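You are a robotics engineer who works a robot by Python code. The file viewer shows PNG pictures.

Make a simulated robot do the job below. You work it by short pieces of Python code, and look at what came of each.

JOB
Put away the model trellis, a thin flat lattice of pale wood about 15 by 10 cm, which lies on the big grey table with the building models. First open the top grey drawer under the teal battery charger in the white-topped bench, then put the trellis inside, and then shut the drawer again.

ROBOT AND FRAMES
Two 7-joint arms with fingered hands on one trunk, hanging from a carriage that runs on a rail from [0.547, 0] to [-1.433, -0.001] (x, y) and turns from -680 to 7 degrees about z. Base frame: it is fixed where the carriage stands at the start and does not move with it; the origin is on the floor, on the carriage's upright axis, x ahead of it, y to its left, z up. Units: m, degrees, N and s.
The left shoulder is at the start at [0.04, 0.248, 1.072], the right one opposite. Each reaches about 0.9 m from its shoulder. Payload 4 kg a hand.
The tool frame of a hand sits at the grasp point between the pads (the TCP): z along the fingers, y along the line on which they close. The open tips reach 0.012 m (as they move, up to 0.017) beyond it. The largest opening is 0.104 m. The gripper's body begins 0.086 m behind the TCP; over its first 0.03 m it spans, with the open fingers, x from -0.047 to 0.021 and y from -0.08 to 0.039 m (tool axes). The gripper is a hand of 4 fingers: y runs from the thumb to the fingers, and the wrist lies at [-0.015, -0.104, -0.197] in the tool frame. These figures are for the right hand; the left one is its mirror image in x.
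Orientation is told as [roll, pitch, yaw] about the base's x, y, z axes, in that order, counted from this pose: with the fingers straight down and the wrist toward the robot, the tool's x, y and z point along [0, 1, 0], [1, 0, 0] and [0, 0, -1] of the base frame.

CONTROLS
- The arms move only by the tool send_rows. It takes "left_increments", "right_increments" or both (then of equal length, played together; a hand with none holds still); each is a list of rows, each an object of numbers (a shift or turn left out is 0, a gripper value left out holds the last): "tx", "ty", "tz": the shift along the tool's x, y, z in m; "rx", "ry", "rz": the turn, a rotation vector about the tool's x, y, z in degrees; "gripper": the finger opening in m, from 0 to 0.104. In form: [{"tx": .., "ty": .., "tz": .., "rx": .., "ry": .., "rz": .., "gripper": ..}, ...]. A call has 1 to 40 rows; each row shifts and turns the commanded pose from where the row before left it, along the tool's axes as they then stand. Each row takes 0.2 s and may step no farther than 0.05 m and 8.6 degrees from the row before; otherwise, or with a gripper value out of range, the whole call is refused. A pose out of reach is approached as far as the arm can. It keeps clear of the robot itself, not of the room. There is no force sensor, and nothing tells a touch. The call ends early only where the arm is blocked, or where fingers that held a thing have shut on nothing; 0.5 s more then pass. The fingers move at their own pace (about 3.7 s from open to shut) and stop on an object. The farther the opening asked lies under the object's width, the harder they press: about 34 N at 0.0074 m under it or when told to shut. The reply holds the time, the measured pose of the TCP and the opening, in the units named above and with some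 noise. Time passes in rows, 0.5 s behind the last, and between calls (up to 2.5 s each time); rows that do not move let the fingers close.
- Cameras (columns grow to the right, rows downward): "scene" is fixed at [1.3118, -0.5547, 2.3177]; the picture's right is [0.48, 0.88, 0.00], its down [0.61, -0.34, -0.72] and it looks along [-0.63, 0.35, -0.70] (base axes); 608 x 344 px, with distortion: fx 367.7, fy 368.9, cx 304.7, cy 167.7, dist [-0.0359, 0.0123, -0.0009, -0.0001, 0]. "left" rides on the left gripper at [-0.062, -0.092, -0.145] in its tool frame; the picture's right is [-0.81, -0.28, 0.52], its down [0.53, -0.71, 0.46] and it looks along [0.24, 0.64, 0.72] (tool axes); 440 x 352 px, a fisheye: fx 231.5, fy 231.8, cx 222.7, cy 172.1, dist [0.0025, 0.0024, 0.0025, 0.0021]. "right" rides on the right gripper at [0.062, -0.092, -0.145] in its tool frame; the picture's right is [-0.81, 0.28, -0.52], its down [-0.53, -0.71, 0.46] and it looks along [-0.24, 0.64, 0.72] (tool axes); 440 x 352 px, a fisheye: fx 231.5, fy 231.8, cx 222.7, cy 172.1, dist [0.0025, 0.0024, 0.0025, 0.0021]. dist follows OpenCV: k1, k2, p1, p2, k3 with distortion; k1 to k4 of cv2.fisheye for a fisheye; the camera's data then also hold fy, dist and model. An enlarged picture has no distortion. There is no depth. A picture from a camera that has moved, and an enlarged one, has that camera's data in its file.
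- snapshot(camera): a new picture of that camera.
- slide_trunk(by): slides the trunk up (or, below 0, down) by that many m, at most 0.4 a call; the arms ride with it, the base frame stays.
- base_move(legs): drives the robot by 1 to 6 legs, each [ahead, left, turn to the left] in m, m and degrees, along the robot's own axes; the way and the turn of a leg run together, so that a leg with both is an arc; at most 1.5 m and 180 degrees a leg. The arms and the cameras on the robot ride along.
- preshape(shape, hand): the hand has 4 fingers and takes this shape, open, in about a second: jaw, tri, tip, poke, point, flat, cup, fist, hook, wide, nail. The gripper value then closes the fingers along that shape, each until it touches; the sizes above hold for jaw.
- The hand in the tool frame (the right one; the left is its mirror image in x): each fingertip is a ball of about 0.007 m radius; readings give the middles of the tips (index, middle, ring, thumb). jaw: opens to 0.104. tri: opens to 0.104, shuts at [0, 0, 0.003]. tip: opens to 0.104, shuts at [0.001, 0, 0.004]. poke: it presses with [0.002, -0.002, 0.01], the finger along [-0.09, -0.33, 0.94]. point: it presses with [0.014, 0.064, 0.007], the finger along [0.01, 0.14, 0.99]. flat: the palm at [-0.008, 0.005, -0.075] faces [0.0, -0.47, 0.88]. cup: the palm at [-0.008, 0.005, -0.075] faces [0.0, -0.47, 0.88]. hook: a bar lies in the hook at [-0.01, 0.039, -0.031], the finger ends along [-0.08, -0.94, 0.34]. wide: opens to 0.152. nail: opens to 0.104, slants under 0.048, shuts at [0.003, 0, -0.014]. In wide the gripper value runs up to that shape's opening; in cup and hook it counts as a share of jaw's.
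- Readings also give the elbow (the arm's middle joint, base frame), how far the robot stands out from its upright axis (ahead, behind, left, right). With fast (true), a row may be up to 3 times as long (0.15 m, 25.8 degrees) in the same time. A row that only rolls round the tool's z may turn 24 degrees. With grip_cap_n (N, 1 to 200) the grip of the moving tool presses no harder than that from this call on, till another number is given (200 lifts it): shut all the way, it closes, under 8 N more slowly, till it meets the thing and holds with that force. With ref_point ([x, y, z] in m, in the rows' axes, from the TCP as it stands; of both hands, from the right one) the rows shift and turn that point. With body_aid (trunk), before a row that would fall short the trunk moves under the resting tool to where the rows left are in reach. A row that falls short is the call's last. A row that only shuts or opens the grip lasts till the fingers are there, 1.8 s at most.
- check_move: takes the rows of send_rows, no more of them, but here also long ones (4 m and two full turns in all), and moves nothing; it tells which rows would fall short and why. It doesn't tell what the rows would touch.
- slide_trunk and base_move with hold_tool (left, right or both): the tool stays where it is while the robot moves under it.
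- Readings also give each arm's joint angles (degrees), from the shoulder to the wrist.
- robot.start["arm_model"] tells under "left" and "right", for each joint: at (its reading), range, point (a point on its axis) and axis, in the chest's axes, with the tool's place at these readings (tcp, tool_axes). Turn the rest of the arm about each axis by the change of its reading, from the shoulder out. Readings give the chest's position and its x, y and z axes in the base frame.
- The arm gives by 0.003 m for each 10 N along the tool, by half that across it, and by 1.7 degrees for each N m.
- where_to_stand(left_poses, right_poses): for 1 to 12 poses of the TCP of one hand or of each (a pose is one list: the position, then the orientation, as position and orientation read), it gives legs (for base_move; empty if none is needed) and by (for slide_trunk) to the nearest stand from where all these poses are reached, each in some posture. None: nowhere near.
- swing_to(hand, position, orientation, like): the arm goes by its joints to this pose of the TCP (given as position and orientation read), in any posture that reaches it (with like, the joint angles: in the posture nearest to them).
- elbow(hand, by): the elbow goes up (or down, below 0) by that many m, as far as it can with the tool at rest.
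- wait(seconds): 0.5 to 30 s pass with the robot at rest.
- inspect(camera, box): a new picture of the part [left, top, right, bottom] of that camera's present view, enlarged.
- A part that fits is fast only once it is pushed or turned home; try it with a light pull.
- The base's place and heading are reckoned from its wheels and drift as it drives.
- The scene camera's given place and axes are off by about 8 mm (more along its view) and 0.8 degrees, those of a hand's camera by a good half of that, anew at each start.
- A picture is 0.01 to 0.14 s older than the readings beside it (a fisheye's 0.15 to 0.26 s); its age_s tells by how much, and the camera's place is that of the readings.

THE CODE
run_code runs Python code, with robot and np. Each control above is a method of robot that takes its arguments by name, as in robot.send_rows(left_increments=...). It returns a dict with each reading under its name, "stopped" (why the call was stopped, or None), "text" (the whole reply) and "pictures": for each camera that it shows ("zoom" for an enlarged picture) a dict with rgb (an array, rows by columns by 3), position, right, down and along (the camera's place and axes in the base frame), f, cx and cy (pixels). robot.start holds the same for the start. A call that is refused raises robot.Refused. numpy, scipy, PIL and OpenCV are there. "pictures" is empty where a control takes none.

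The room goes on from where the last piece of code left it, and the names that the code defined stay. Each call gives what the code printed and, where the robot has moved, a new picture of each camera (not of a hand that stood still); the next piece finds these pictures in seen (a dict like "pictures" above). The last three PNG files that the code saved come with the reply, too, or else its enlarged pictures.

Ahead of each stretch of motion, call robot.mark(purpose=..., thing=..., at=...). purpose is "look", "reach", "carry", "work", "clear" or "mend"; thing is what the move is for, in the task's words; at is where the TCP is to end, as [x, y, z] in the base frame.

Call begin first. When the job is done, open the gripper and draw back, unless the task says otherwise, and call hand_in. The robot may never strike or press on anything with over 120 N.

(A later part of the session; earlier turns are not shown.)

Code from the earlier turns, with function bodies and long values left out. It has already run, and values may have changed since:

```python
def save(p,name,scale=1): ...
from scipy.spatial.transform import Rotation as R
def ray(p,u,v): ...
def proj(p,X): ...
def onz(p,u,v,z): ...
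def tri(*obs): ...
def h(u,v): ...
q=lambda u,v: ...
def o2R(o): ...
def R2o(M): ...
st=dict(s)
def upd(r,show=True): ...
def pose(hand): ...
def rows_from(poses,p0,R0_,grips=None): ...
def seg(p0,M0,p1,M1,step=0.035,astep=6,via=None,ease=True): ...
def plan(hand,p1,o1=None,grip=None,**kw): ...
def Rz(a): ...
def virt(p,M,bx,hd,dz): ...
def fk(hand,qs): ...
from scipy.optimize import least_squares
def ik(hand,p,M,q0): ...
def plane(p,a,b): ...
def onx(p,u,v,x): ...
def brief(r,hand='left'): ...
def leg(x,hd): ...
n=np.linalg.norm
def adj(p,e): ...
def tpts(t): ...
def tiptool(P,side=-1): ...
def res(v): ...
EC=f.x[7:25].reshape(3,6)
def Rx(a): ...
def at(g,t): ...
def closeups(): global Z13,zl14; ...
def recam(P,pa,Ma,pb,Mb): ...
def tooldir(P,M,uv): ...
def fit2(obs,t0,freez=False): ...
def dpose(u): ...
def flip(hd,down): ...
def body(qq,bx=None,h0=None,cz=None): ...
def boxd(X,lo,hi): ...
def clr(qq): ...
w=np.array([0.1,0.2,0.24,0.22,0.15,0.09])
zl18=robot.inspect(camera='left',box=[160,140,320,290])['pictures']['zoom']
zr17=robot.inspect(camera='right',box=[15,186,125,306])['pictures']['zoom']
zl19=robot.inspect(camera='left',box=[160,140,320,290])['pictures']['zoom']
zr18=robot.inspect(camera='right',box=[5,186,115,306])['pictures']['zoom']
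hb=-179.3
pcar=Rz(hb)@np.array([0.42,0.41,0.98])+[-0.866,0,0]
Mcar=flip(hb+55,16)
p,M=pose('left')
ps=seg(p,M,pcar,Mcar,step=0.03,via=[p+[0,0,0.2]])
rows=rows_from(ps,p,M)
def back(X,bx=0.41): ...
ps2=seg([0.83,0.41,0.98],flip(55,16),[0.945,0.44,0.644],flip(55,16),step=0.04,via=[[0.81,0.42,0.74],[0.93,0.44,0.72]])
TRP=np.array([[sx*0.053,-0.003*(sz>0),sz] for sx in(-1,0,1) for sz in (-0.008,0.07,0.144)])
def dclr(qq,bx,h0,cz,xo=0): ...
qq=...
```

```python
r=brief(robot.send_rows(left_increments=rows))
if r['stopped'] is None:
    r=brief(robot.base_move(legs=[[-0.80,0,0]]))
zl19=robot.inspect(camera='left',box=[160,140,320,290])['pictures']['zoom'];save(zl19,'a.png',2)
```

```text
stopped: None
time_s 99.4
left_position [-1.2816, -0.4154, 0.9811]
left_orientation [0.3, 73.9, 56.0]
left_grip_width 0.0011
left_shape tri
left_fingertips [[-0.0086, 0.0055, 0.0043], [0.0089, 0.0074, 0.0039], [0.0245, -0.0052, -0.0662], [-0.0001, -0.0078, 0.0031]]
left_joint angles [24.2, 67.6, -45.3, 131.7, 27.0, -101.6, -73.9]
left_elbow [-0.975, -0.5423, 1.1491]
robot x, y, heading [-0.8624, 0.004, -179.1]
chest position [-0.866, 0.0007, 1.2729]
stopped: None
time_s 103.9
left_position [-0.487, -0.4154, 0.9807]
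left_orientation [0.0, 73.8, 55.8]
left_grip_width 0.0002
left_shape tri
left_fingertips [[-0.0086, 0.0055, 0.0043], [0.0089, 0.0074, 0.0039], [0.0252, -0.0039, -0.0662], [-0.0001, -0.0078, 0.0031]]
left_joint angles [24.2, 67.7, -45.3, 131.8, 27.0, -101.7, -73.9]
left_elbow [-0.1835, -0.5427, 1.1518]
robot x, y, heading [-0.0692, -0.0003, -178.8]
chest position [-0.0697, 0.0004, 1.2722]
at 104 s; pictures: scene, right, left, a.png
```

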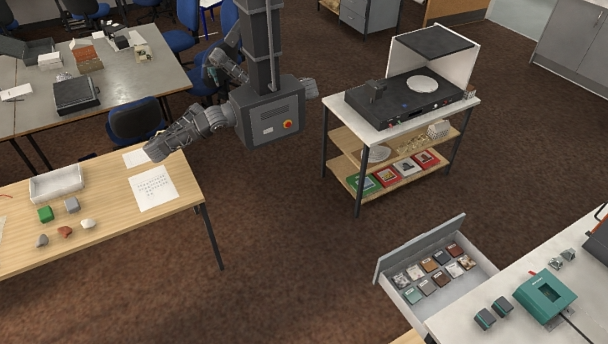

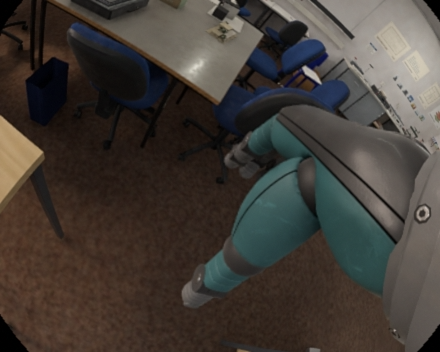

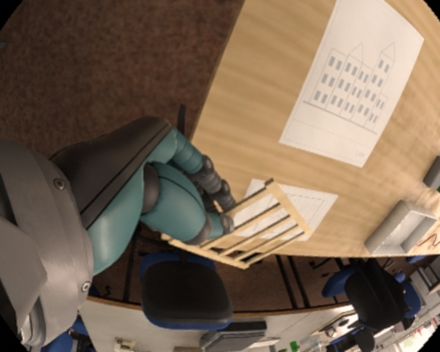

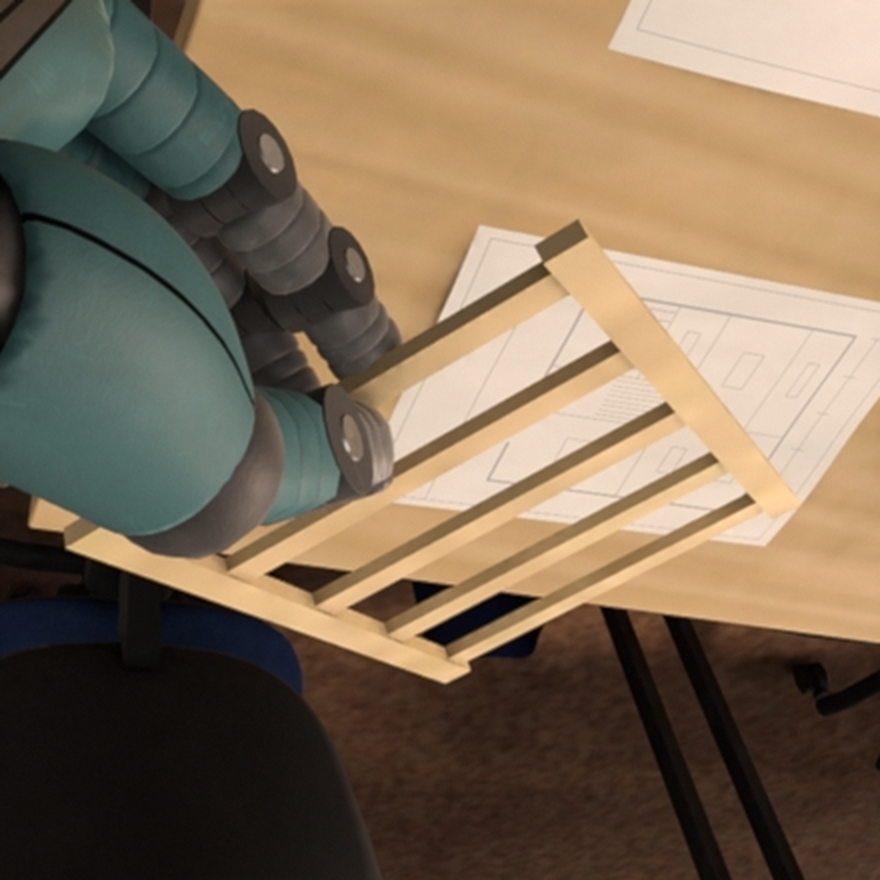

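```python
r=brief(robot.base_move(legs=[[0,0,178.8],[0.47,0,0]]));print(r['chest axes'])
zl19=robot.inspect(camera='left',box=[160,140,320,290])['pictures']['zoom'];save(zl19,'a.png',1)
L7=robot.snapshot(camera='left')['pictures']['left'];save(L7,'c.png',2)
Z17=robot.inspect(camera='scene',box=[330,190,550,334])['pictures']['zoom'];save(Z17,'b.png',2)
```

```text
stopped: None
time_s 114.2
left_position [0.8303, 0.3974, 0.9819]
left_orientation [0.1, 73.9, -126.5]
left_grip_width 0.0014
left_shape tri
left_fingertips [[-0.0086, 0.0055, 0.0043], [0.009, 0.006, 0.0028], [0.0252, -0.0039, -0.0662], [-0.0001, -0.0078, 0.0031]]
left_joint angles [24.2, 67.7, -45.3, 131.8, 27.0, -101.7, -73.9]
left_elbow [0.532, 0.5371, 1.1509]
robot x, y, heading [0.3957, -0.0004, -1.4]
chest position [0.3963, -0.0011, 1.2735]
[[0.9997, -0.0256, 0.0003], [0.0256, 0.9997, 0.0001], [-0.0003, -0.0001, 1.0]]
at 114 s; pictures: scene, right, left, a.png, c.png, b.png
```

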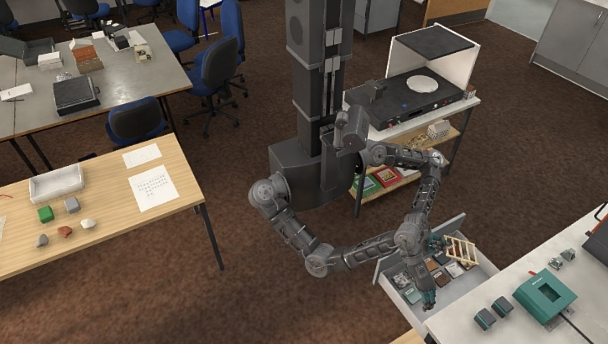

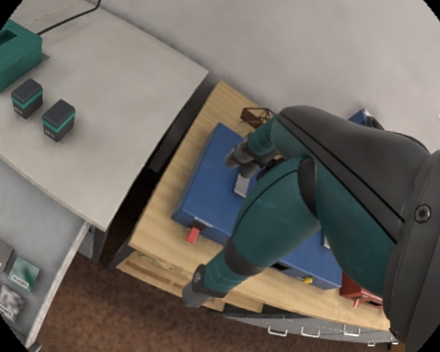

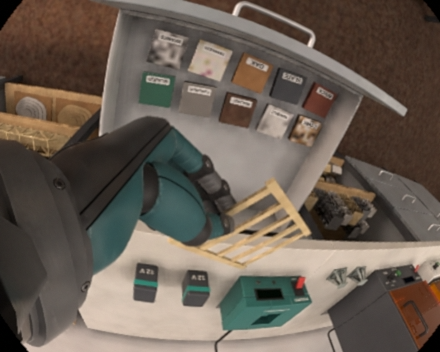

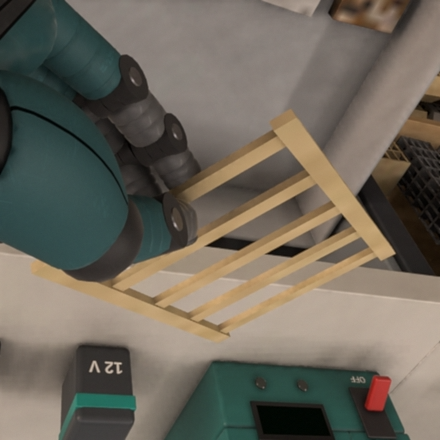

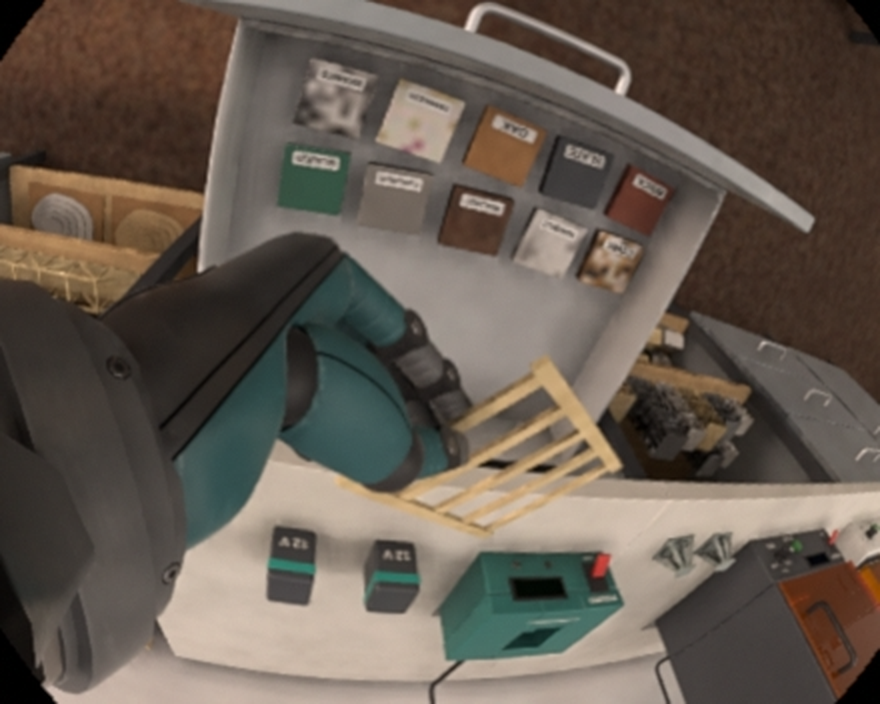

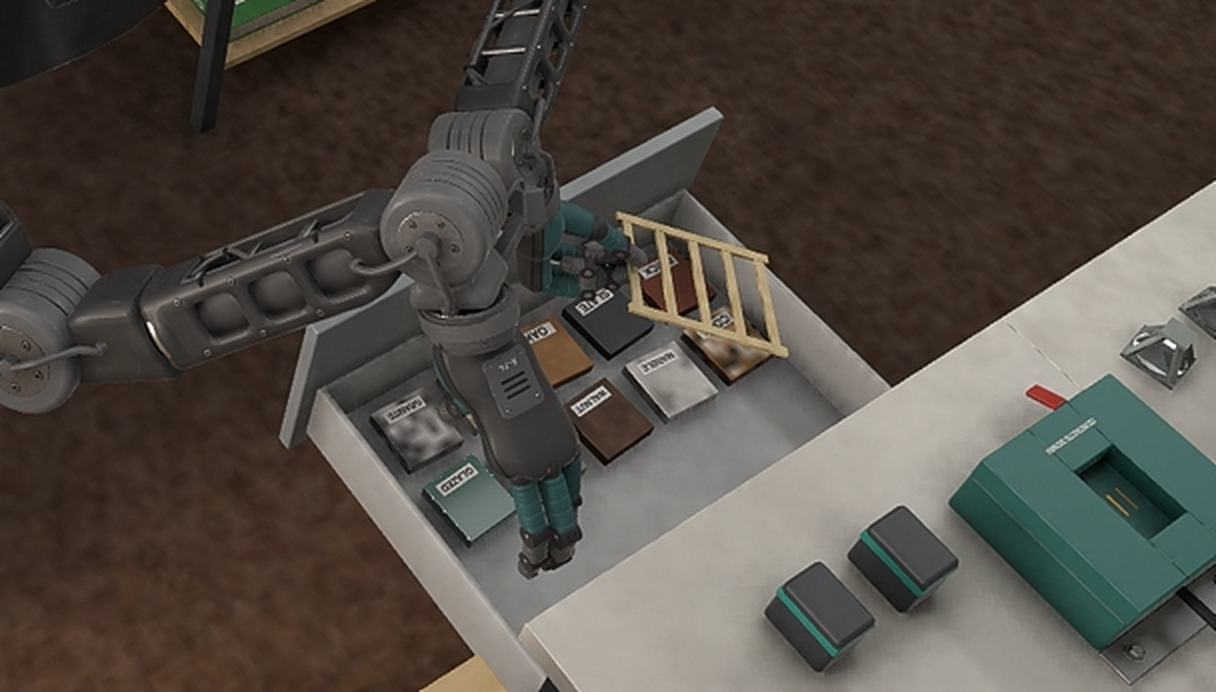

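```python
zl20=robot.inspect(camera='left',box=[205,50,375,190])['pictures']['zoom'];save(zl20,'a.png',2)
Z18=robot.inspect(camera='scene',box=[415,225,505,290])['pictures']['zoom'];save(Z18,'b.png',2)
A_=adj(L7,EC[0])
print('handle',onz(A_,*h(478,8),0.7295),onz(A_,*h(628,68),0.7295))
print('bench edge',onz(A_,*h(650,499),0.858),onz(A_,*h(285,474),0.858),'lower',onz(A_,*h(650,481),0.828))
print('panel',onz(A_,*h(815,218),0.817),onz(A_,*h(808,232),0.817))
```

```text
handle [0.639  0.396  0.7295] [0.6338 0.5355 0.7295]
bench edge [1.0134 0.7219 0.858 ] [1.0274 0.3355 0.858 ] lower [1.0152 0.74   0.828 ]
panel [0.6697 0.744  0.817 ] [0.6856 0.7442 0.817 ]
at 114 s; pictures: a.png, b.png
```

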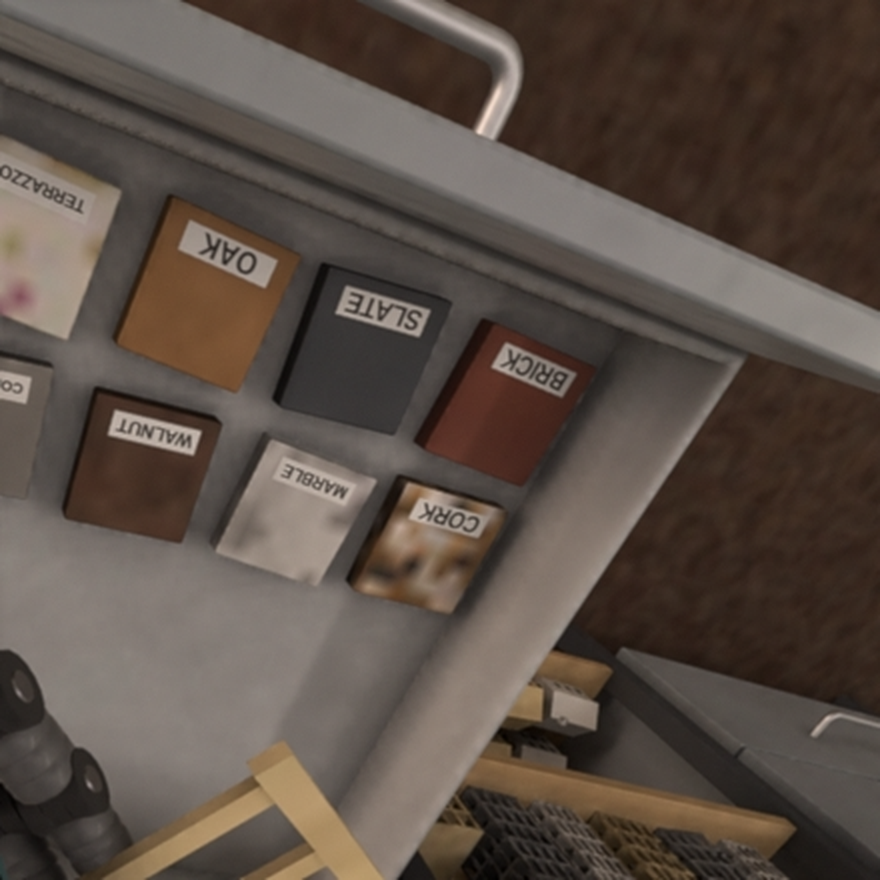

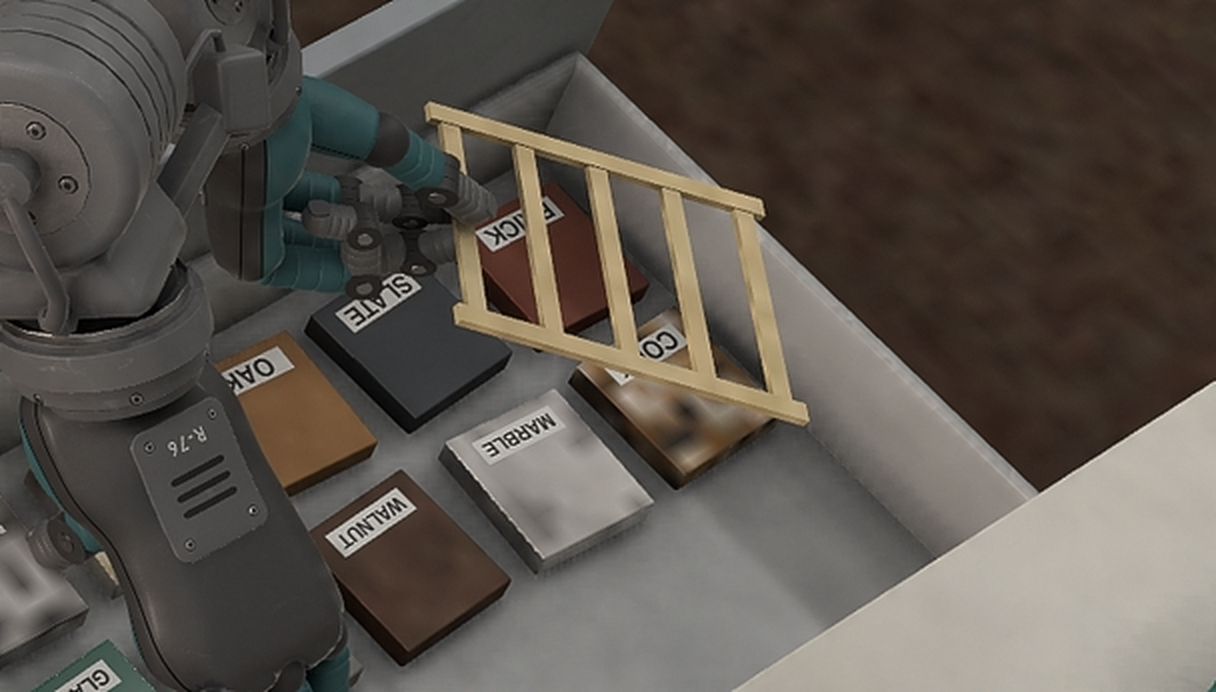

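```python
pA,MA=pose('left')
def tmodel(v):
    X=tpts([0,0,0,0,0.075,0.053,0.008]);B=np.array([[0,0,1],[-1,0,0],[0,-1,0]],float).T
    Rr=R.from_rotvec(np.radians(v[3:6])).as_matrix()
    return {k:np.array(v[:3])+Rr@B@(x+[0.066,0,0]) for k,x in X.items()}
def drift(P,d):
    o=dict(P);c=np.array([0.396,0,0]);Q=Rz(d[2]);o['position']=c+Q@(P['position']-c)+[d[0],d[1],0]
    for k in('right','down','along'):o[k]=Q@P[k]
    return o
TLh={'D':(588,235),'Di':(543,262),'A':(798,503),'Ai':(774,518),'B':(447,686),'Bi':(470,671),'C':(67,547)}
TSh={'D':(430,102),'Di':(426,114),'A':(763,202),'B':(808,419),'Bi':(805,405),'C':(455,317)}
TSh.pop('Di')
pr={'marble1':((218,549),(541,559)),'marble2':((317,586),(653,500)),'marble3':((376,480),(555,390)),'marble4':((272,439),(444,445)),'walnut1':((181,542),(510,578)),'walnut2':((221,422),(401,470)),'walnut3':((65,515),(405,651)),'oak':((236,391),(377,444)),'slate':((393,435),(511,352)),'boxcorner':((745,354),(579,52)),'corkbottom':((348,580),(678,488)),'slatebottom':((275,400),(411,433))}
def res2(v,out=False):
    A=adj(zl19,EC[0]+v[15:21]);A2=adj(zl20,EC[0]+v[15:21]);B=drift(adj(Z18,EC[2]+v[9:15]),v[6:9]);X={k:pA+MA@x for k,x in tmodel(v).items()};o=[]
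    for k,uv in TLh.items():o+=list((proj(A,X[k])-h(*uv))/1.0)
    for k,uv in TSh.items():o+=list((proj(B,X[k])-h(*uv))/0.8)
    for k,(a,b) in pr.items():
        o1,d1=ray(A2,*h(*a));o2,d2=ray(B,*h(*b));c=np.cross(d1,d2);o.append((o1-o2)@c/n(c)/0.001)
        if out:print(k,*tri((A2,*h(*a)),(B,*h(*b))))
    return np.r_[o,v[6:9]/[0.015,0.003,2],v[9:15]/[.006,.006,.008,.12,.12,.15],v[15:21]/[.001,.001,.0015,.15,.15,.15]]
f2=least_squares(res2,np.r_[0,-0.002,0.003,np.zeros(18)],x_scale='jac');print(f2.cost,f2.x);res2(f2.x,True)
TH=tmodel(f2.x);print(TH)
SC=lambda P:drift(adj(P,EC[2]+f2.x[9:15]),f2.x[6:9])
B=SC(Z17);print('panel',onz(B,*h(308,322),0.817),onz(B,*h(713,107),0.817),'bench',onz(B,*h(524,624),0.858),onz(B,*h(1213,183),0.858))
for k,uv,xt in [('ring pip',(362,288),0.037),('ring dip',(366,240),0.034),('mid dip',(420,268),0.017)]:
    o,d=ray(SC(Z18),*h(*uv));o=MA.T@(o-pA);d=MA.T@d;print(k,o+d*(xt-o[0])/d[0])
for k,uv,xt in [('idx pip',(272,152),-0.017),('idx dip',(355,265),-0.016)]:
    o,d=ray(adj(zl19,EC[0]),*h(*uv));o=MA.T@(o-pA);d=MA.T@d;print(k,o+d*(xt-o[0])/d[0])
```

```text
19.270140565161025 [ 0.0018 -0.0027  0.0058  1.4861  0.3723 -0.3695  0.0079 -0.0011  1.2446
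 -0.0032  0.0072  0.0048 -0.0333  0.0374 -0.1212  0.0001  0.0001 -0.0003
  0.1016 -0.1778 -0.0748]
marble1 [0.8702 0.5411 0.6402] [0.0003, 0.0003]
marble2 [0.874  0.6057 0.6469] [0.0003, 0.0003]
marble3 [0.8071 0.6092 0.6451] [0.0002, 0.0002]
marble4 [0.8034 0.5435 0.6409] [0.001, 0.001]
walnut1 [0.8713 0.5183 0.643 ] [0.0005, 0.0005]
walnut2 [0.8035 0.5143 0.6407] [0.0003, 0.0003]
walnut3 [0.8752 0.4511 0.6391] [0.0004, 0.0004]
oak [0.7868 0.516  0.6382] [0.0003, 0.0003]
slate [0.7818 0.6045 0.647 ] [0.0006, 0.0006]
boxcorner [0.6911 0.7103 0.7158] [0.0005, 0.0005]
corkbottom [0.8707 0.6315 0.6316] [0.0004, 0.0004]
slatebottom [0.7865 0.5421 0.6275] [0.0006, 0.0006]
{'A': array([-0.0503, -0.006 ,  0.1471]), 'B': array([ 0.0557, -0.0067,  0.1464]), 'C': array([ 0.0547, -0.0028, -0.0036]), 'D': array([-0.0513, -0.0021, -0.0029]), 'Ai': array([-0.0423, -0.0061,  0.147 ]), 'Bi': array([ 0.0477, -0.0067,  0.1464]), 'Ci': array([ 0.0467, -0.0028, -0.0035]), 'Di': array([-0.0433, -0.0022, -0.0029])}
panel [0.6767 0.1876 0.817 ] [0.6644 0.7384 0.817 ] bench [1.0152 0.1566 0.858 ] [0.9945 1.082  0.858 ]
ring pip [ 0.037   0.0181 -0.0307]
ring dip [ 0.034  -0.0081 -0.0437]
mid dip [ 0.017   0.0199 -0.0017]
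idx pip [-0.017   0.024  -0.0297]
idx dip [-0.016   0.0124 -0.0083]
at 114 s; pictures: none, as the robot has not moved
```

```python
robot.mark(purpose='carry',thing='model trellis',at=[0.95,0.43,0.66])
Mp=flip(55,16)
ps=seg(pA,MA,[0.915,0.425,0.725],Mp,step=0.028,via=[[0.825,0.405,0.82],[0.86,0.415,0.77]])
ext=seg(*ps[-1],[0.95,0.43,0.645],Mp);ext+=seg(*ext[-1],[0.95,0.43,0.625],flip(55,40))
c=robot.check_move(left_increments=rows_from(ps+ext,pA,MA));print(c['text'])
if 'every row' in c['text']:
    r=brief(robot.send_rows(left_increments=rows_from(ps,pA,MA)));pc,Mcmd=ps[-1]
    print(*dclr(np.array(st['left_joint angles']),0.396,-1.45,st['chest position'][2],0.005))
    L8=robot.snapshot(camera='left')['pictures']['left'];save(L8,'a.png',2)
    Z19=robot.inspect(camera='scene',box=[390,215,520,315])['pictures']['zoom'];save(Z19,'b.png',2)
```

```text
every row is in reach
left fingertips at the last pose, as now bent (base frame): [[0.943, 0.434, 0.617], [0.955, 0.425, 0.618], [0.943, 0.377, 0.67], [0.954, 0.437, 0.628]]
stopped: None
time_s 117.6
left_position [0.9151, 0.4259, 0.7237]
left_orientation [-0.6, 74.1, -125.7]
left_grip_width 0.0014
left_shape tri
left_fingertips [[-0.0086, 0.0055, 0.0043], [0.009, 0.006, 0.0028], [0.0252, -0.0039, -0.0662], [-0.0001, -0.0078, 0.0031]]
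left_joint angles [23.7, 42.4, -57.6, 80.2, 7.6, -70.6, -74.8]
left_elbow [0.568, 0.442, 1.0445]
robot x, y, heading [0.3961, -0.0004, -1.4]
chest position [0.3964, -0.0012, 1.2735]
[0.914  0.426  0.7253] elbow [0.5656 0.4438 1.0447] panel 0.066 top 0.071 trellis-top 0.104 [0.8662 0.6889] 1.037
at 118 s; pictures: scene, left, a.png, b.png
```

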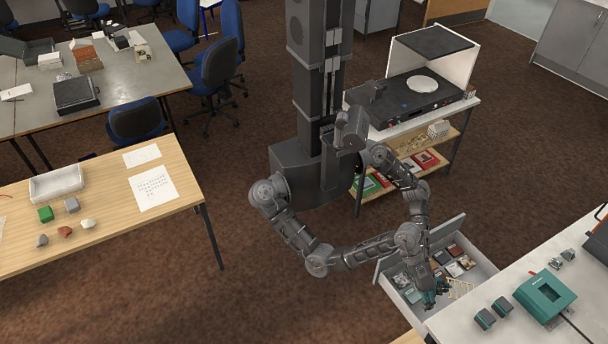

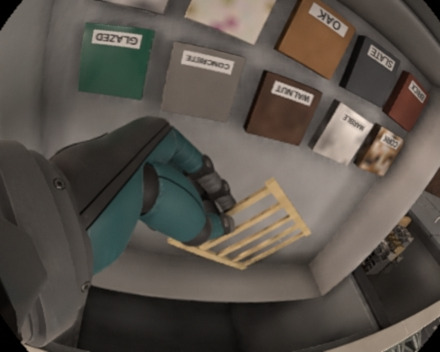

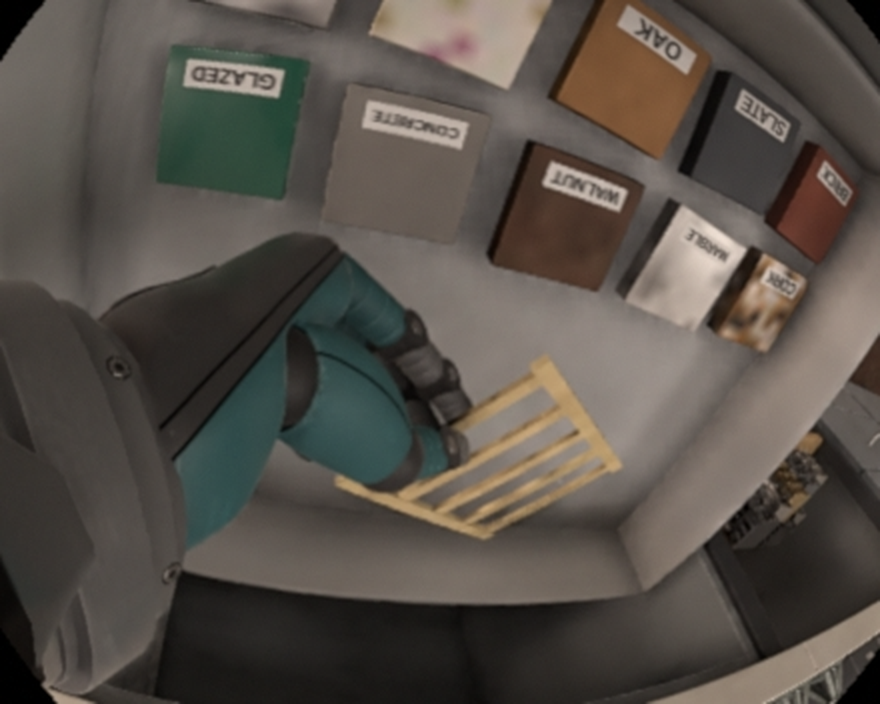

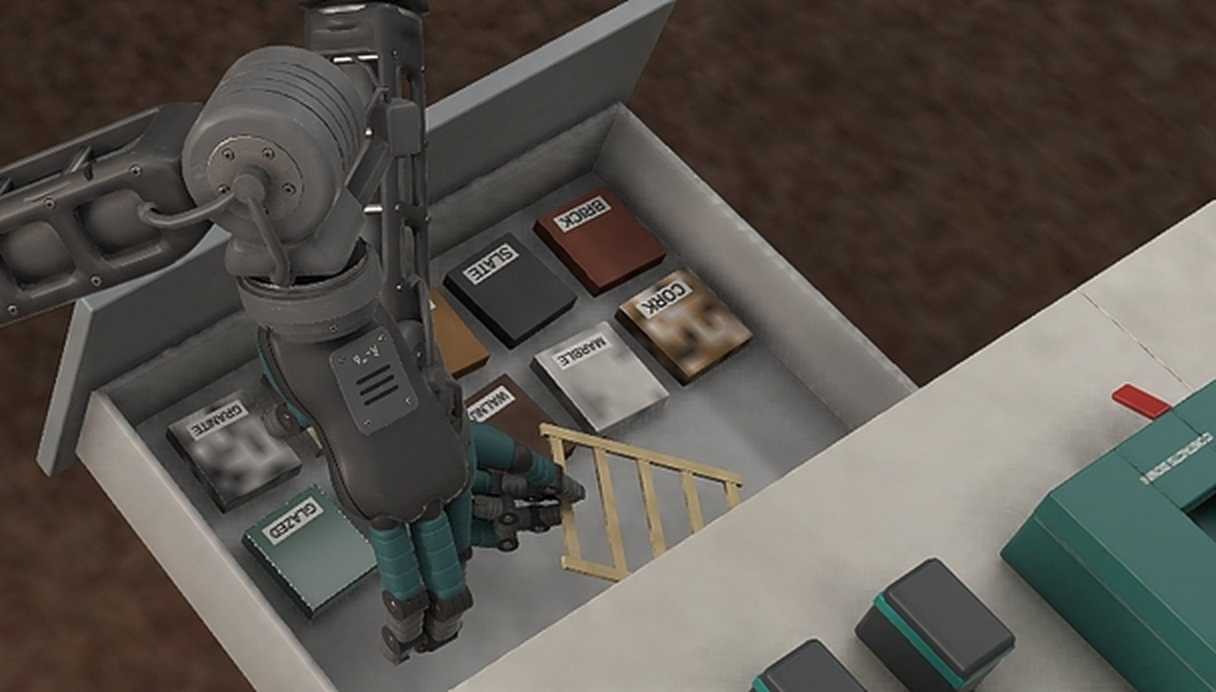

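```python
zl21=robot.inspect(camera='left',box=[235,55,410,190])['pictures']['zoom'];save(zl21,'a.png',2)
pB,MB=pose('left')
A8=adj(L8,EC[0]);A20=adj(zl20,EC[0])
for k,a,b in [('marble1',(218,549),(625,300)),('marble2',(317,586),(695,332)),('marble3',(376,480),(748,249)),('walnut1',(181,542),(598,290)),('walnut2',(221,422),(645,184)),('oak',(236,391),(659,158)),('walnutbottom',(63,513),(486,256)),('slatebottom',(275,400),(679,170))]:
    print(k,*tri((A20,*h(*a)),(A8,*h(*b))), *(tri((SC(Z18),*h(*pr[k][1])),(A8,*h(*b))) if k in pr else ()))
print([proj(SC(Z19),pB+MB@TH[k])*2+.5 for k in 'DAC'])
print('back',onz(A8,*h(618,527),0.62),onz(A8,*h(255,493),0.62))
```

```text
marble1 [0.8752 0.5512 0.621 ] [0.0021, 0.0021] [0.8688 0.5432 0.6331] [0.0018, 0.0018]
marble2 [0.8775 0.6167 0.6299] [0.0028, 0.0028] [0.8721 0.6117 0.6357] [0.0019, 0.0019]
marble3 [0.8065 0.6159 0.6349] [0.0033, 0.0033] [0.8033 0.6176 0.6319] [0.0005, 0.0005]
walnut1 [0.875  0.5266 0.6236] [0.0032, 0.0032] [0.869  0.5228 0.6321] [0.0025, 0.0025]
walnut2 [0.8022 0.5162 0.6345] [0.0033, 0.0033] [0.7995 0.5218 0.626 ] [0.0017, 0.0017]
oak [0.7851 0.517  0.6352] [0.0033, 0.0033] [0.7817 0.5248 0.6219] [0.001, 0.001]
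walnutbottom [0.8888 0.4625 0.5873] [0.0036, 0.0036]
slatebottom [0.7852 0.5456 0.619 ] [0.004, 0.004] [0.7811 0.5516 0.6091] [0.0014, 0.0014]
[array([539.7016, 424.8659]), array([738.8547, 476.8583]), array([562.3654, 569.1061])]
back [1.1145 0.7135 0.62  ] [1.1174 0.3443 0.62  ]
at 118 s; pictures: a.png
```

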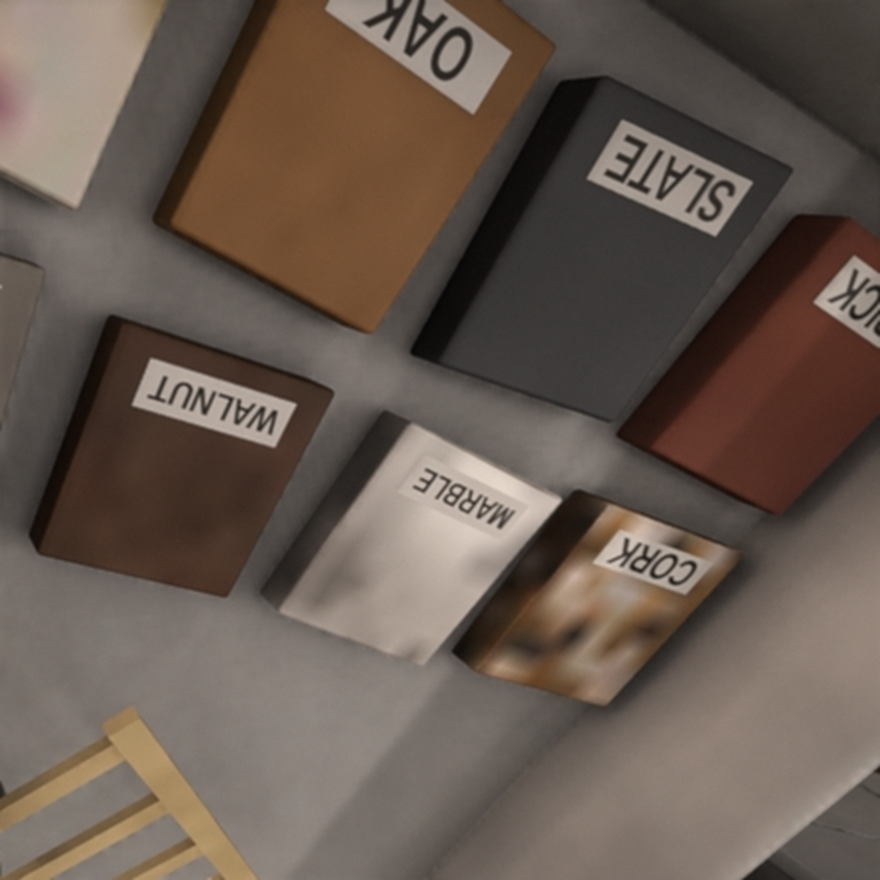

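```python
P3={'marble1':[(218,549),(541,559),(280,612)],'marble2':[(317,586),(653,500),(423,667)],'marble3':[(376,480),(555,390),(562,497)],'marble4':[(272,439),(444,445),(411,421)],'walnut1':[(181,542),(510,578),(228,597)],'walnut2':[(221,422),(401,470),(335,390)],'walnut3':[(66,516),(405,651),(40,555)],'oak':[(236,391),(377,444),(371,333)],'slate':[(393,435),(511,352),(613,423)]}
PB={'corkbottom':[(348,580),(678,488),(453,652)],'slatebottom':[(275,400),(411,433),(411,352)],'marblebottom':[None,(536,573),(262,594)],'walnutbottom':[None,(401,665),(30,538)]}
keys=list(P3)+list(PB);ALL={**P3,**PB}
def res3(v):
    Es=v[9:15];N1=v[15:21];N2=v[21:27];El=v[27:33];zt,zf=v[33:35];xy=v[35:].reshape(-1,2)
    def hand(p,M,N): return p+N[:3],R.from_rotvec(np.radians(N[3:])).as_matrix()@M
    h1=hand(pA,MA,N1);h2=hand(pB,MB,N2)
    A=adj(recam(zl19,pA,MA,*h1),EC[0]+El);A2=adj(recam(zl20,pA,MA,*h1),EC[0]+El);A3=adj(recam(zl21,pB,MB,*h2),EC[0]+El)
    B=drift(adj(Z18,EC[2]+Es),v[6:9]);B2=drift(adj(Z19,EC[2]+Es),v[6:9]);T=tmodel(v);o=[]
    for k,uv in TLh.items():o+=list((proj(A,h1[0]+h1[1]@T[k])-h(*uv))/1.0)
    for k,uv in TSh.items():o+=list((proj(B,h1[0]+h1[1]@T[k])-h(*uv))/0.8)
    for k,uv in {'D':(543,424),'A':(741,476),'C':(564,566)}.items():o+=list((proj(B2,h2[0]+h2[1]@T[k])-h(*uv))/0.8)
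    for k,c in zip(keys,xy):
        X=np.r_[c,zt if k in P3 else zf]
        for P,uv in zip((A2,B,A3),ALL[k]):
            if uv:o+=list((proj(P,X)-h(*uv))/0.7)
    s6=np.array([.0008,.0008,.0008,.15,.15,.15])
    return np.r_[o,v[6:9]/[0.015,0.003,2],Es/[.006,.006,.008,.12,.12,.15],N1/s6,N2/s6,El/[.001,.001,.0015,.2,.2,.2]]
v0=np.r_[f2.x[:15],np.zeros(18),0.63,0.615,np.array([onz(SC(Z18),*h(*ALL[k][1]),0.63)[:2] for k in keys]).ravel()]
f3=least_squares(res3,v0,x_scale='jac');sd=np.sqrt(np.diag(np.linalg.inv(f3.jac.T@f3.jac)))
print(f3.cost,f3.x[:35],sd[33:35]);print(dict(zip(keys,f3.x[35:].reshape(-1,2))))
TH=tmodel(f3.x);print({k:Mp@TH[k] for k in 'ABCD'})
```

```text
55.662082587301406 [ 0.0012 -0.0023  0.005   1.3547  0.4462 -0.1576  0.0053 -0.0005  0.9396
 -0.0012  0.0021 -0.0004 -0.0691 -0.0735  0.0907 -0.0006 -0.0003 -0.0005
 -0.2949  0.2464  0.0172  0.0006  0.0003  0.0005  0.2021 -0.1054 -0.0429
  0.      0.     -0.      0.2721 -0.1098  0.0179  0.6365  0.6214] [0.0019 0.002 ]
{'marble1': array([0.8683, 0.5398]), 'marble2': array([0.8726, 0.6083]), 'marble3': array([0.8042, 0.6114]), 'marble4': array([0.8002, 0.543 ]), 'walnut1': array([0.8688, 0.5185]), 'walnut2': array([0.8003, 0.5139]), 'walnut3': array([0.8727, 0.45  ]), 'oak': array([0.7837, 0.5146]), 'slate': array([0.7791, 0.6085]), 'corkbottom': array([0.8691, 0.6338]), 'slatebottom': array([0.7833, 0.5418]), 'marblebottom': array([0.869 , 0.5411]), 'walnutbottom': array([0.8736, 0.4508])}
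{'A': array([ 0.0401,  0.1456, -0.0351]), 'B': array([ 0.1265,  0.0842, -0.0346]), 'C': array([ 0.0423, -0.034 ,  0.0034]), 'D': array([-0.0441,  0.0274,  0.0029])}
at 118 s; pictures: none, as the robot has not moved
```

```python
ps=seg(pc,Mcmd,[0.952,0.43,0.664],Mp,step=0.015,via=[[0.95,0.43,0.70]])
ps+=[(np.array([0.952,0.43,z]),Mp) for z in (0.661,0.6585,0.657)]
r=brief(robot.send_rows(left_increments=rows_from(ps,pc,Mcmd)));pc,Mcmd=ps[-1]
print(*dclr(np.array(st['left_joint angles']),0.396,-1.45,st['chest position'][2],0.005))
zl22=robot.inspect(camera='left',box=[160,140,320,290])['pictures']['zoom'];save(zl22,'a.png',2)
Z20=robot.inspect(camera='scene',box=[420,265,490,320])['pictures']['zoom'];save(Z20,'b.png',2)
```

```text
stopped: None
time_s 119.9
left_position [0.9531, 0.431, 0.6578]
left_orientation [-0.4, 74.1, -125.6]
left_grip_width 0.0014
left_shape tri
left_fingertips [[-0.0086, 0.0055, 0.0043], [0.009, 0.006, 0.0028], [0.0252, -0.0039, -0.0662], [-0.0001, -0.0078, 0.0031]]
left_joint angles [28.9, 29.5, -59.3, 53.6, 5.1, -57.2, -76.6]
left_elbow [0.6063, 0.3797, 1.0207]
robot x, y, heading [0.3961, -0.0004, -1.4]
chest position [0.3965, -0.0011, 1.2735]
[0.9504 0.4305 0.6571] elbow [0.6021 0.3801 1.0225] panel 0.045 top 0.07 trellis-top 0.161 [0.9026 0.6203] 1.074
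at 120 s; pictures: scene, left, a.png, b.png
```

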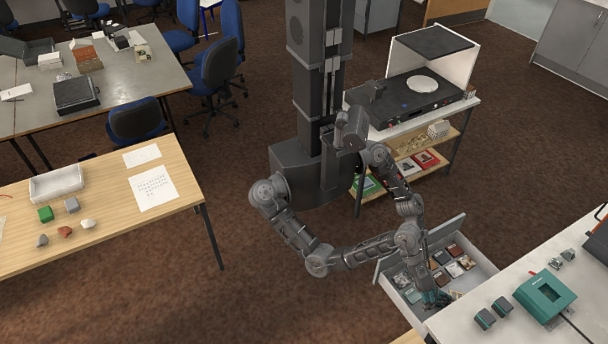

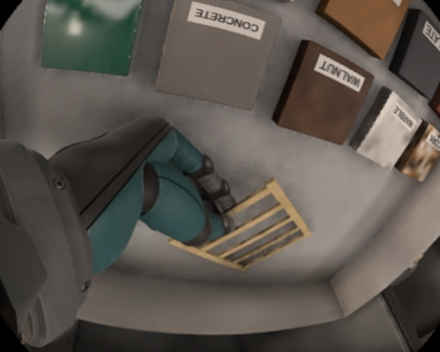

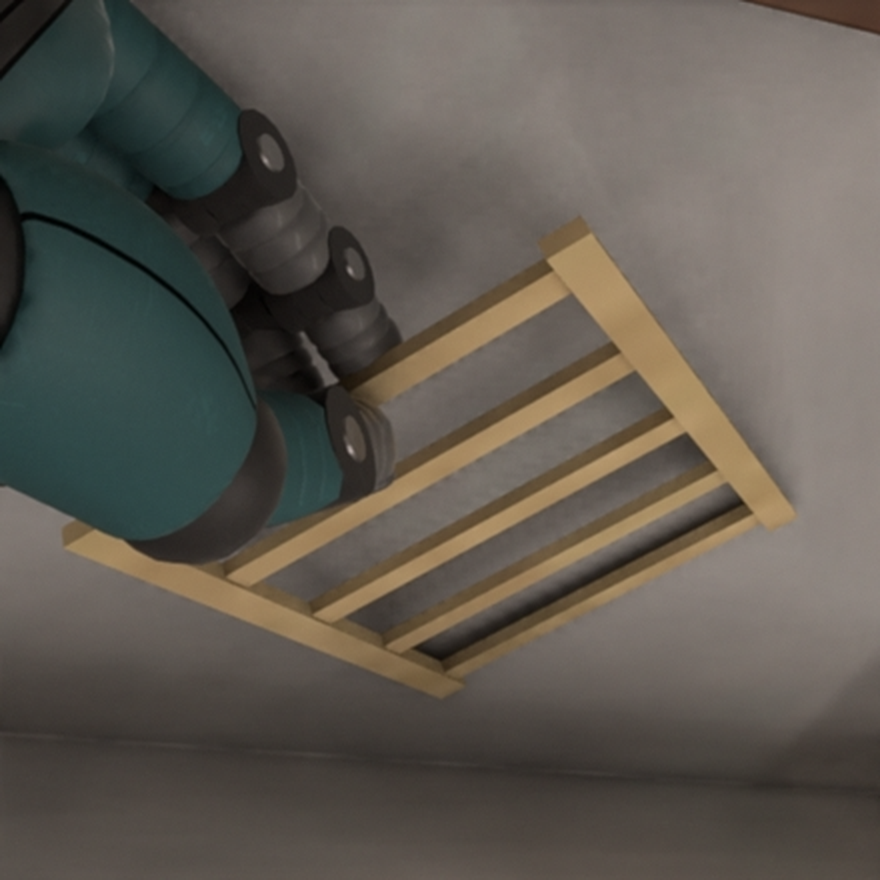

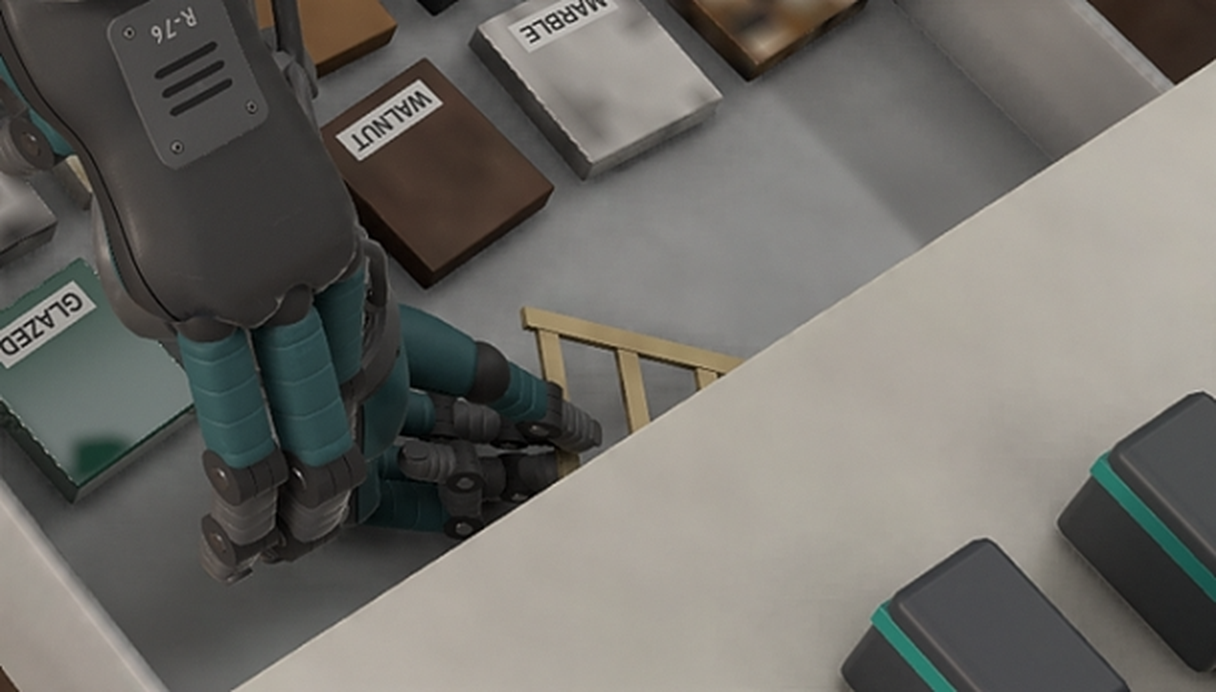

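```python
hd=Rz(55)@np.array([1.,0,0]);ps=[];gs=[]
N=11
for i in range(1,N+1):
    u=i/N;dl=16+39*u;w_=max(0,0.0045*(i-2));wl=min(0.0405,w_+0.003) if i>1 else 0
    c_,s_=np.cos(np.radians(dl)),np.sin(np.radians(dl))
    dep=max((0.006+wl/2)*c_+0.004*s_+0.009,(0.018+0.42*wl)*c_-0.007*s_+0.008,(0.028+0.28*wl)*c_-0.029*s_+0.009)+0.0015*u
    Mi=R.from_rotvec(hd*np.radians(-10*u)).as_matrix()@flip(55,dl)
    P=np.array([0.952,0.43,0.622+0.003+dep])-hd*0.012*u**2
    ps.append((P,Mi));gs.append(w_ if w_>0 else None)
qq=np.array(st['left_joint angles'])
for (x,Y),g_ in zip(ps,gs):
    a,B=virt(x,Y,0.396,-1.45,1.2735);qq,e=ik('left',a,B,qq);print(g_,qq.round(),round(e,2),*dclr(qq,0.396,-1.45,1.2735,0.005)[:7],x+Y@[0.015,-0.104,-0.197])
rows=rows_from(ps,pc,Mcmd,gs)
c=robot.check_move(left_increments=rows);print(c['text'])
```

```text
None [ 29.  30. -58.  53.   9. -55. -80.] 0.0 [0.9519 0.4299 0.6508] elbow [0.6031 0.3818 1.024 ] panel 0.049 top 0.065 [0.8756 0.2992 0.815 ]
None [ 29.  31. -57.  54.  14. -54. -83.] 0.0 [0.9518 0.4297 0.6494] elbow [0.6017 0.3883 1.0267] panel 0.055 top 0.061 [0.879  0.3092 0.8227]
0.0045 [ 29.  32. -56.  55.  19. -53. -87.] 0.0 [0.9515 0.4293 0.6492] elbow [0.6003 0.3949 1.0297] panel 0.06 top 0.058 [0.8824 0.3196 0.831 ]
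0.009 [ 29.  33. -54.  56.  25. -53. -91.] 0.0 [0.9511 0.4287 0.6499] elbow [0.599  0.4013 1.0329] panel 0.066 top 0.054 [0.8858 0.3303 0.8395]
0.013499999999999998 [ 29.  34. -53.  57.  30. -52. -95.] 0.0 [0.9506 0.428  0.6505] elbow [0.598  0.4067 1.0358] panel 0.071 top 0.051 [0.8893 0.3414 0.847 ]
0.018 [ 29.  35. -52.  57.  35. -52. -99.] 0.0 [0.95   0.4271 0.6509] elbow [0.5975 0.411  1.0383] panel 0.076 top 0.047 [0.8927 0.3527 0.8535]
0.0225 [  29.   36.  -50.   56.   41.  -52. -104.] 0.0 [0.9492 0.426  0.6518] elbow [0.5971 0.4147 1.0407] panel 0.081 top 0.044 [0.8961 0.3642 0.8596]
0.026999999999999996 [  29.   36.  -49.   56.   46.  -53. -109.] 0.0 [0.9484 0.4248 0.6529] elbow [0.5971 0.4175 1.0428] panel 0.085 top 0.041 [0.8995 0.3759 0.8652]
0.0315 [  29.   37.  -47.   55.   51.  -54. -113.] 0.0 [0.9474 0.4234 0.6538] elbow [0.5977 0.4191 1.0444] panel 0.089 top 0.037 [0.9029 0.3876 0.8696]
0.036 [  29.   37.  -46.   53.   56.  -55. -118.] 0.0 [0.9463 0.4219 0.6544] elbow [0.5991 0.4194 1.0455] panel 0.093 top 0.034 [0.9064 0.3993 0.8729]
0.040499999999999994 [  30.   36.  -44.   51.   61.  -56. -123.] 0.0 [0.9451 0.4202 0.6538] elbow [0.6017 0.4179 1.0462] panel 0.095 top 0.031 [0.9098 0.4109 0.8741]
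every row is in reach
left fingertips at the last pose, as now bent (base frame): [[0.938, 0.422, 0.645], [0.95, 0.413, 0.649], [0.937, 0.384, 0.713], [0.949, 0.427, 0.655]]
at 120 s; pictures: scene
```

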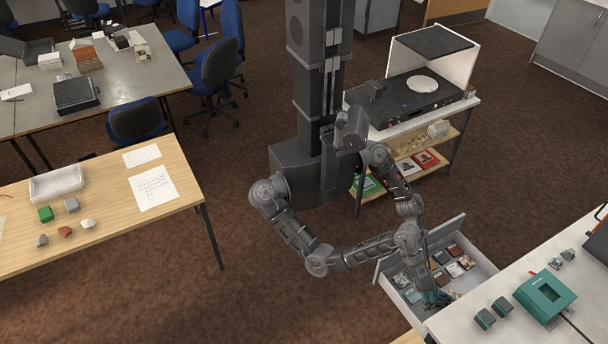

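```python
for i,z in enumerate((0.654,0.652,0.651,0.6505)): ps[i][0][2]=z
gs[:4]=[0.005,None,0.009,None]
robot.mark(purpose='carry',thing='model trellis',at=[float(v) for v in ps[-1][0]])
r=brief(robot.send_rows(left_increments=rows_from(ps,pc,Mcmd,gs)));print(r['text'][:150]);pc,Mcmd=ps[-1];print(pc,R2o(Mcmd))
zl22=robot.inspect(camera='left',box=[120,120,350,350])['pictures']['zoom'];save(zl22,'a.png',2)
Z20=robot.inspect(camera='scene',box=[420,265,490,320])['pictures']['zoom'];save(Z20,'b.png',2)
```

```text
stopped: None
time_s 122.5
left_position [0.9433, 0.421, 0.6531]
left_orientation [12.1, 34.3, -118.1]
left_grip_width 0.0397
left_shape tri
left_fingertips [[-0.0084, 0.0267, 0.0043], [0.009, 0.0272, 0.0039], [0.0251, -0.0073, -0.0565], [-0.0007, -0.0282, 0.0027]]
left_joint angles [29.6, 36.7, -44.8, 51.8, 61.1, -56.3, -122.9]
left_elbow [0.6033, 0.4203, 1.0468]
robot x, y, heading [0.3961, -0.0004, -1.4]
chest position [0.3963, -0.0011, 1.2735]
time_s: 122.5
left_position: [0.9433, 0.421, 0.6531]
left_orientation: [12.1, 34.3, -118.1]
left_grip_width: 0.0397
left_shape: tri
left_fingertips: [
[0.9451 0.4202 0.6538] [  12.1479   34.3927 -118.0674]
at 123 s; pictures: scene, left, a.png, b.png
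```

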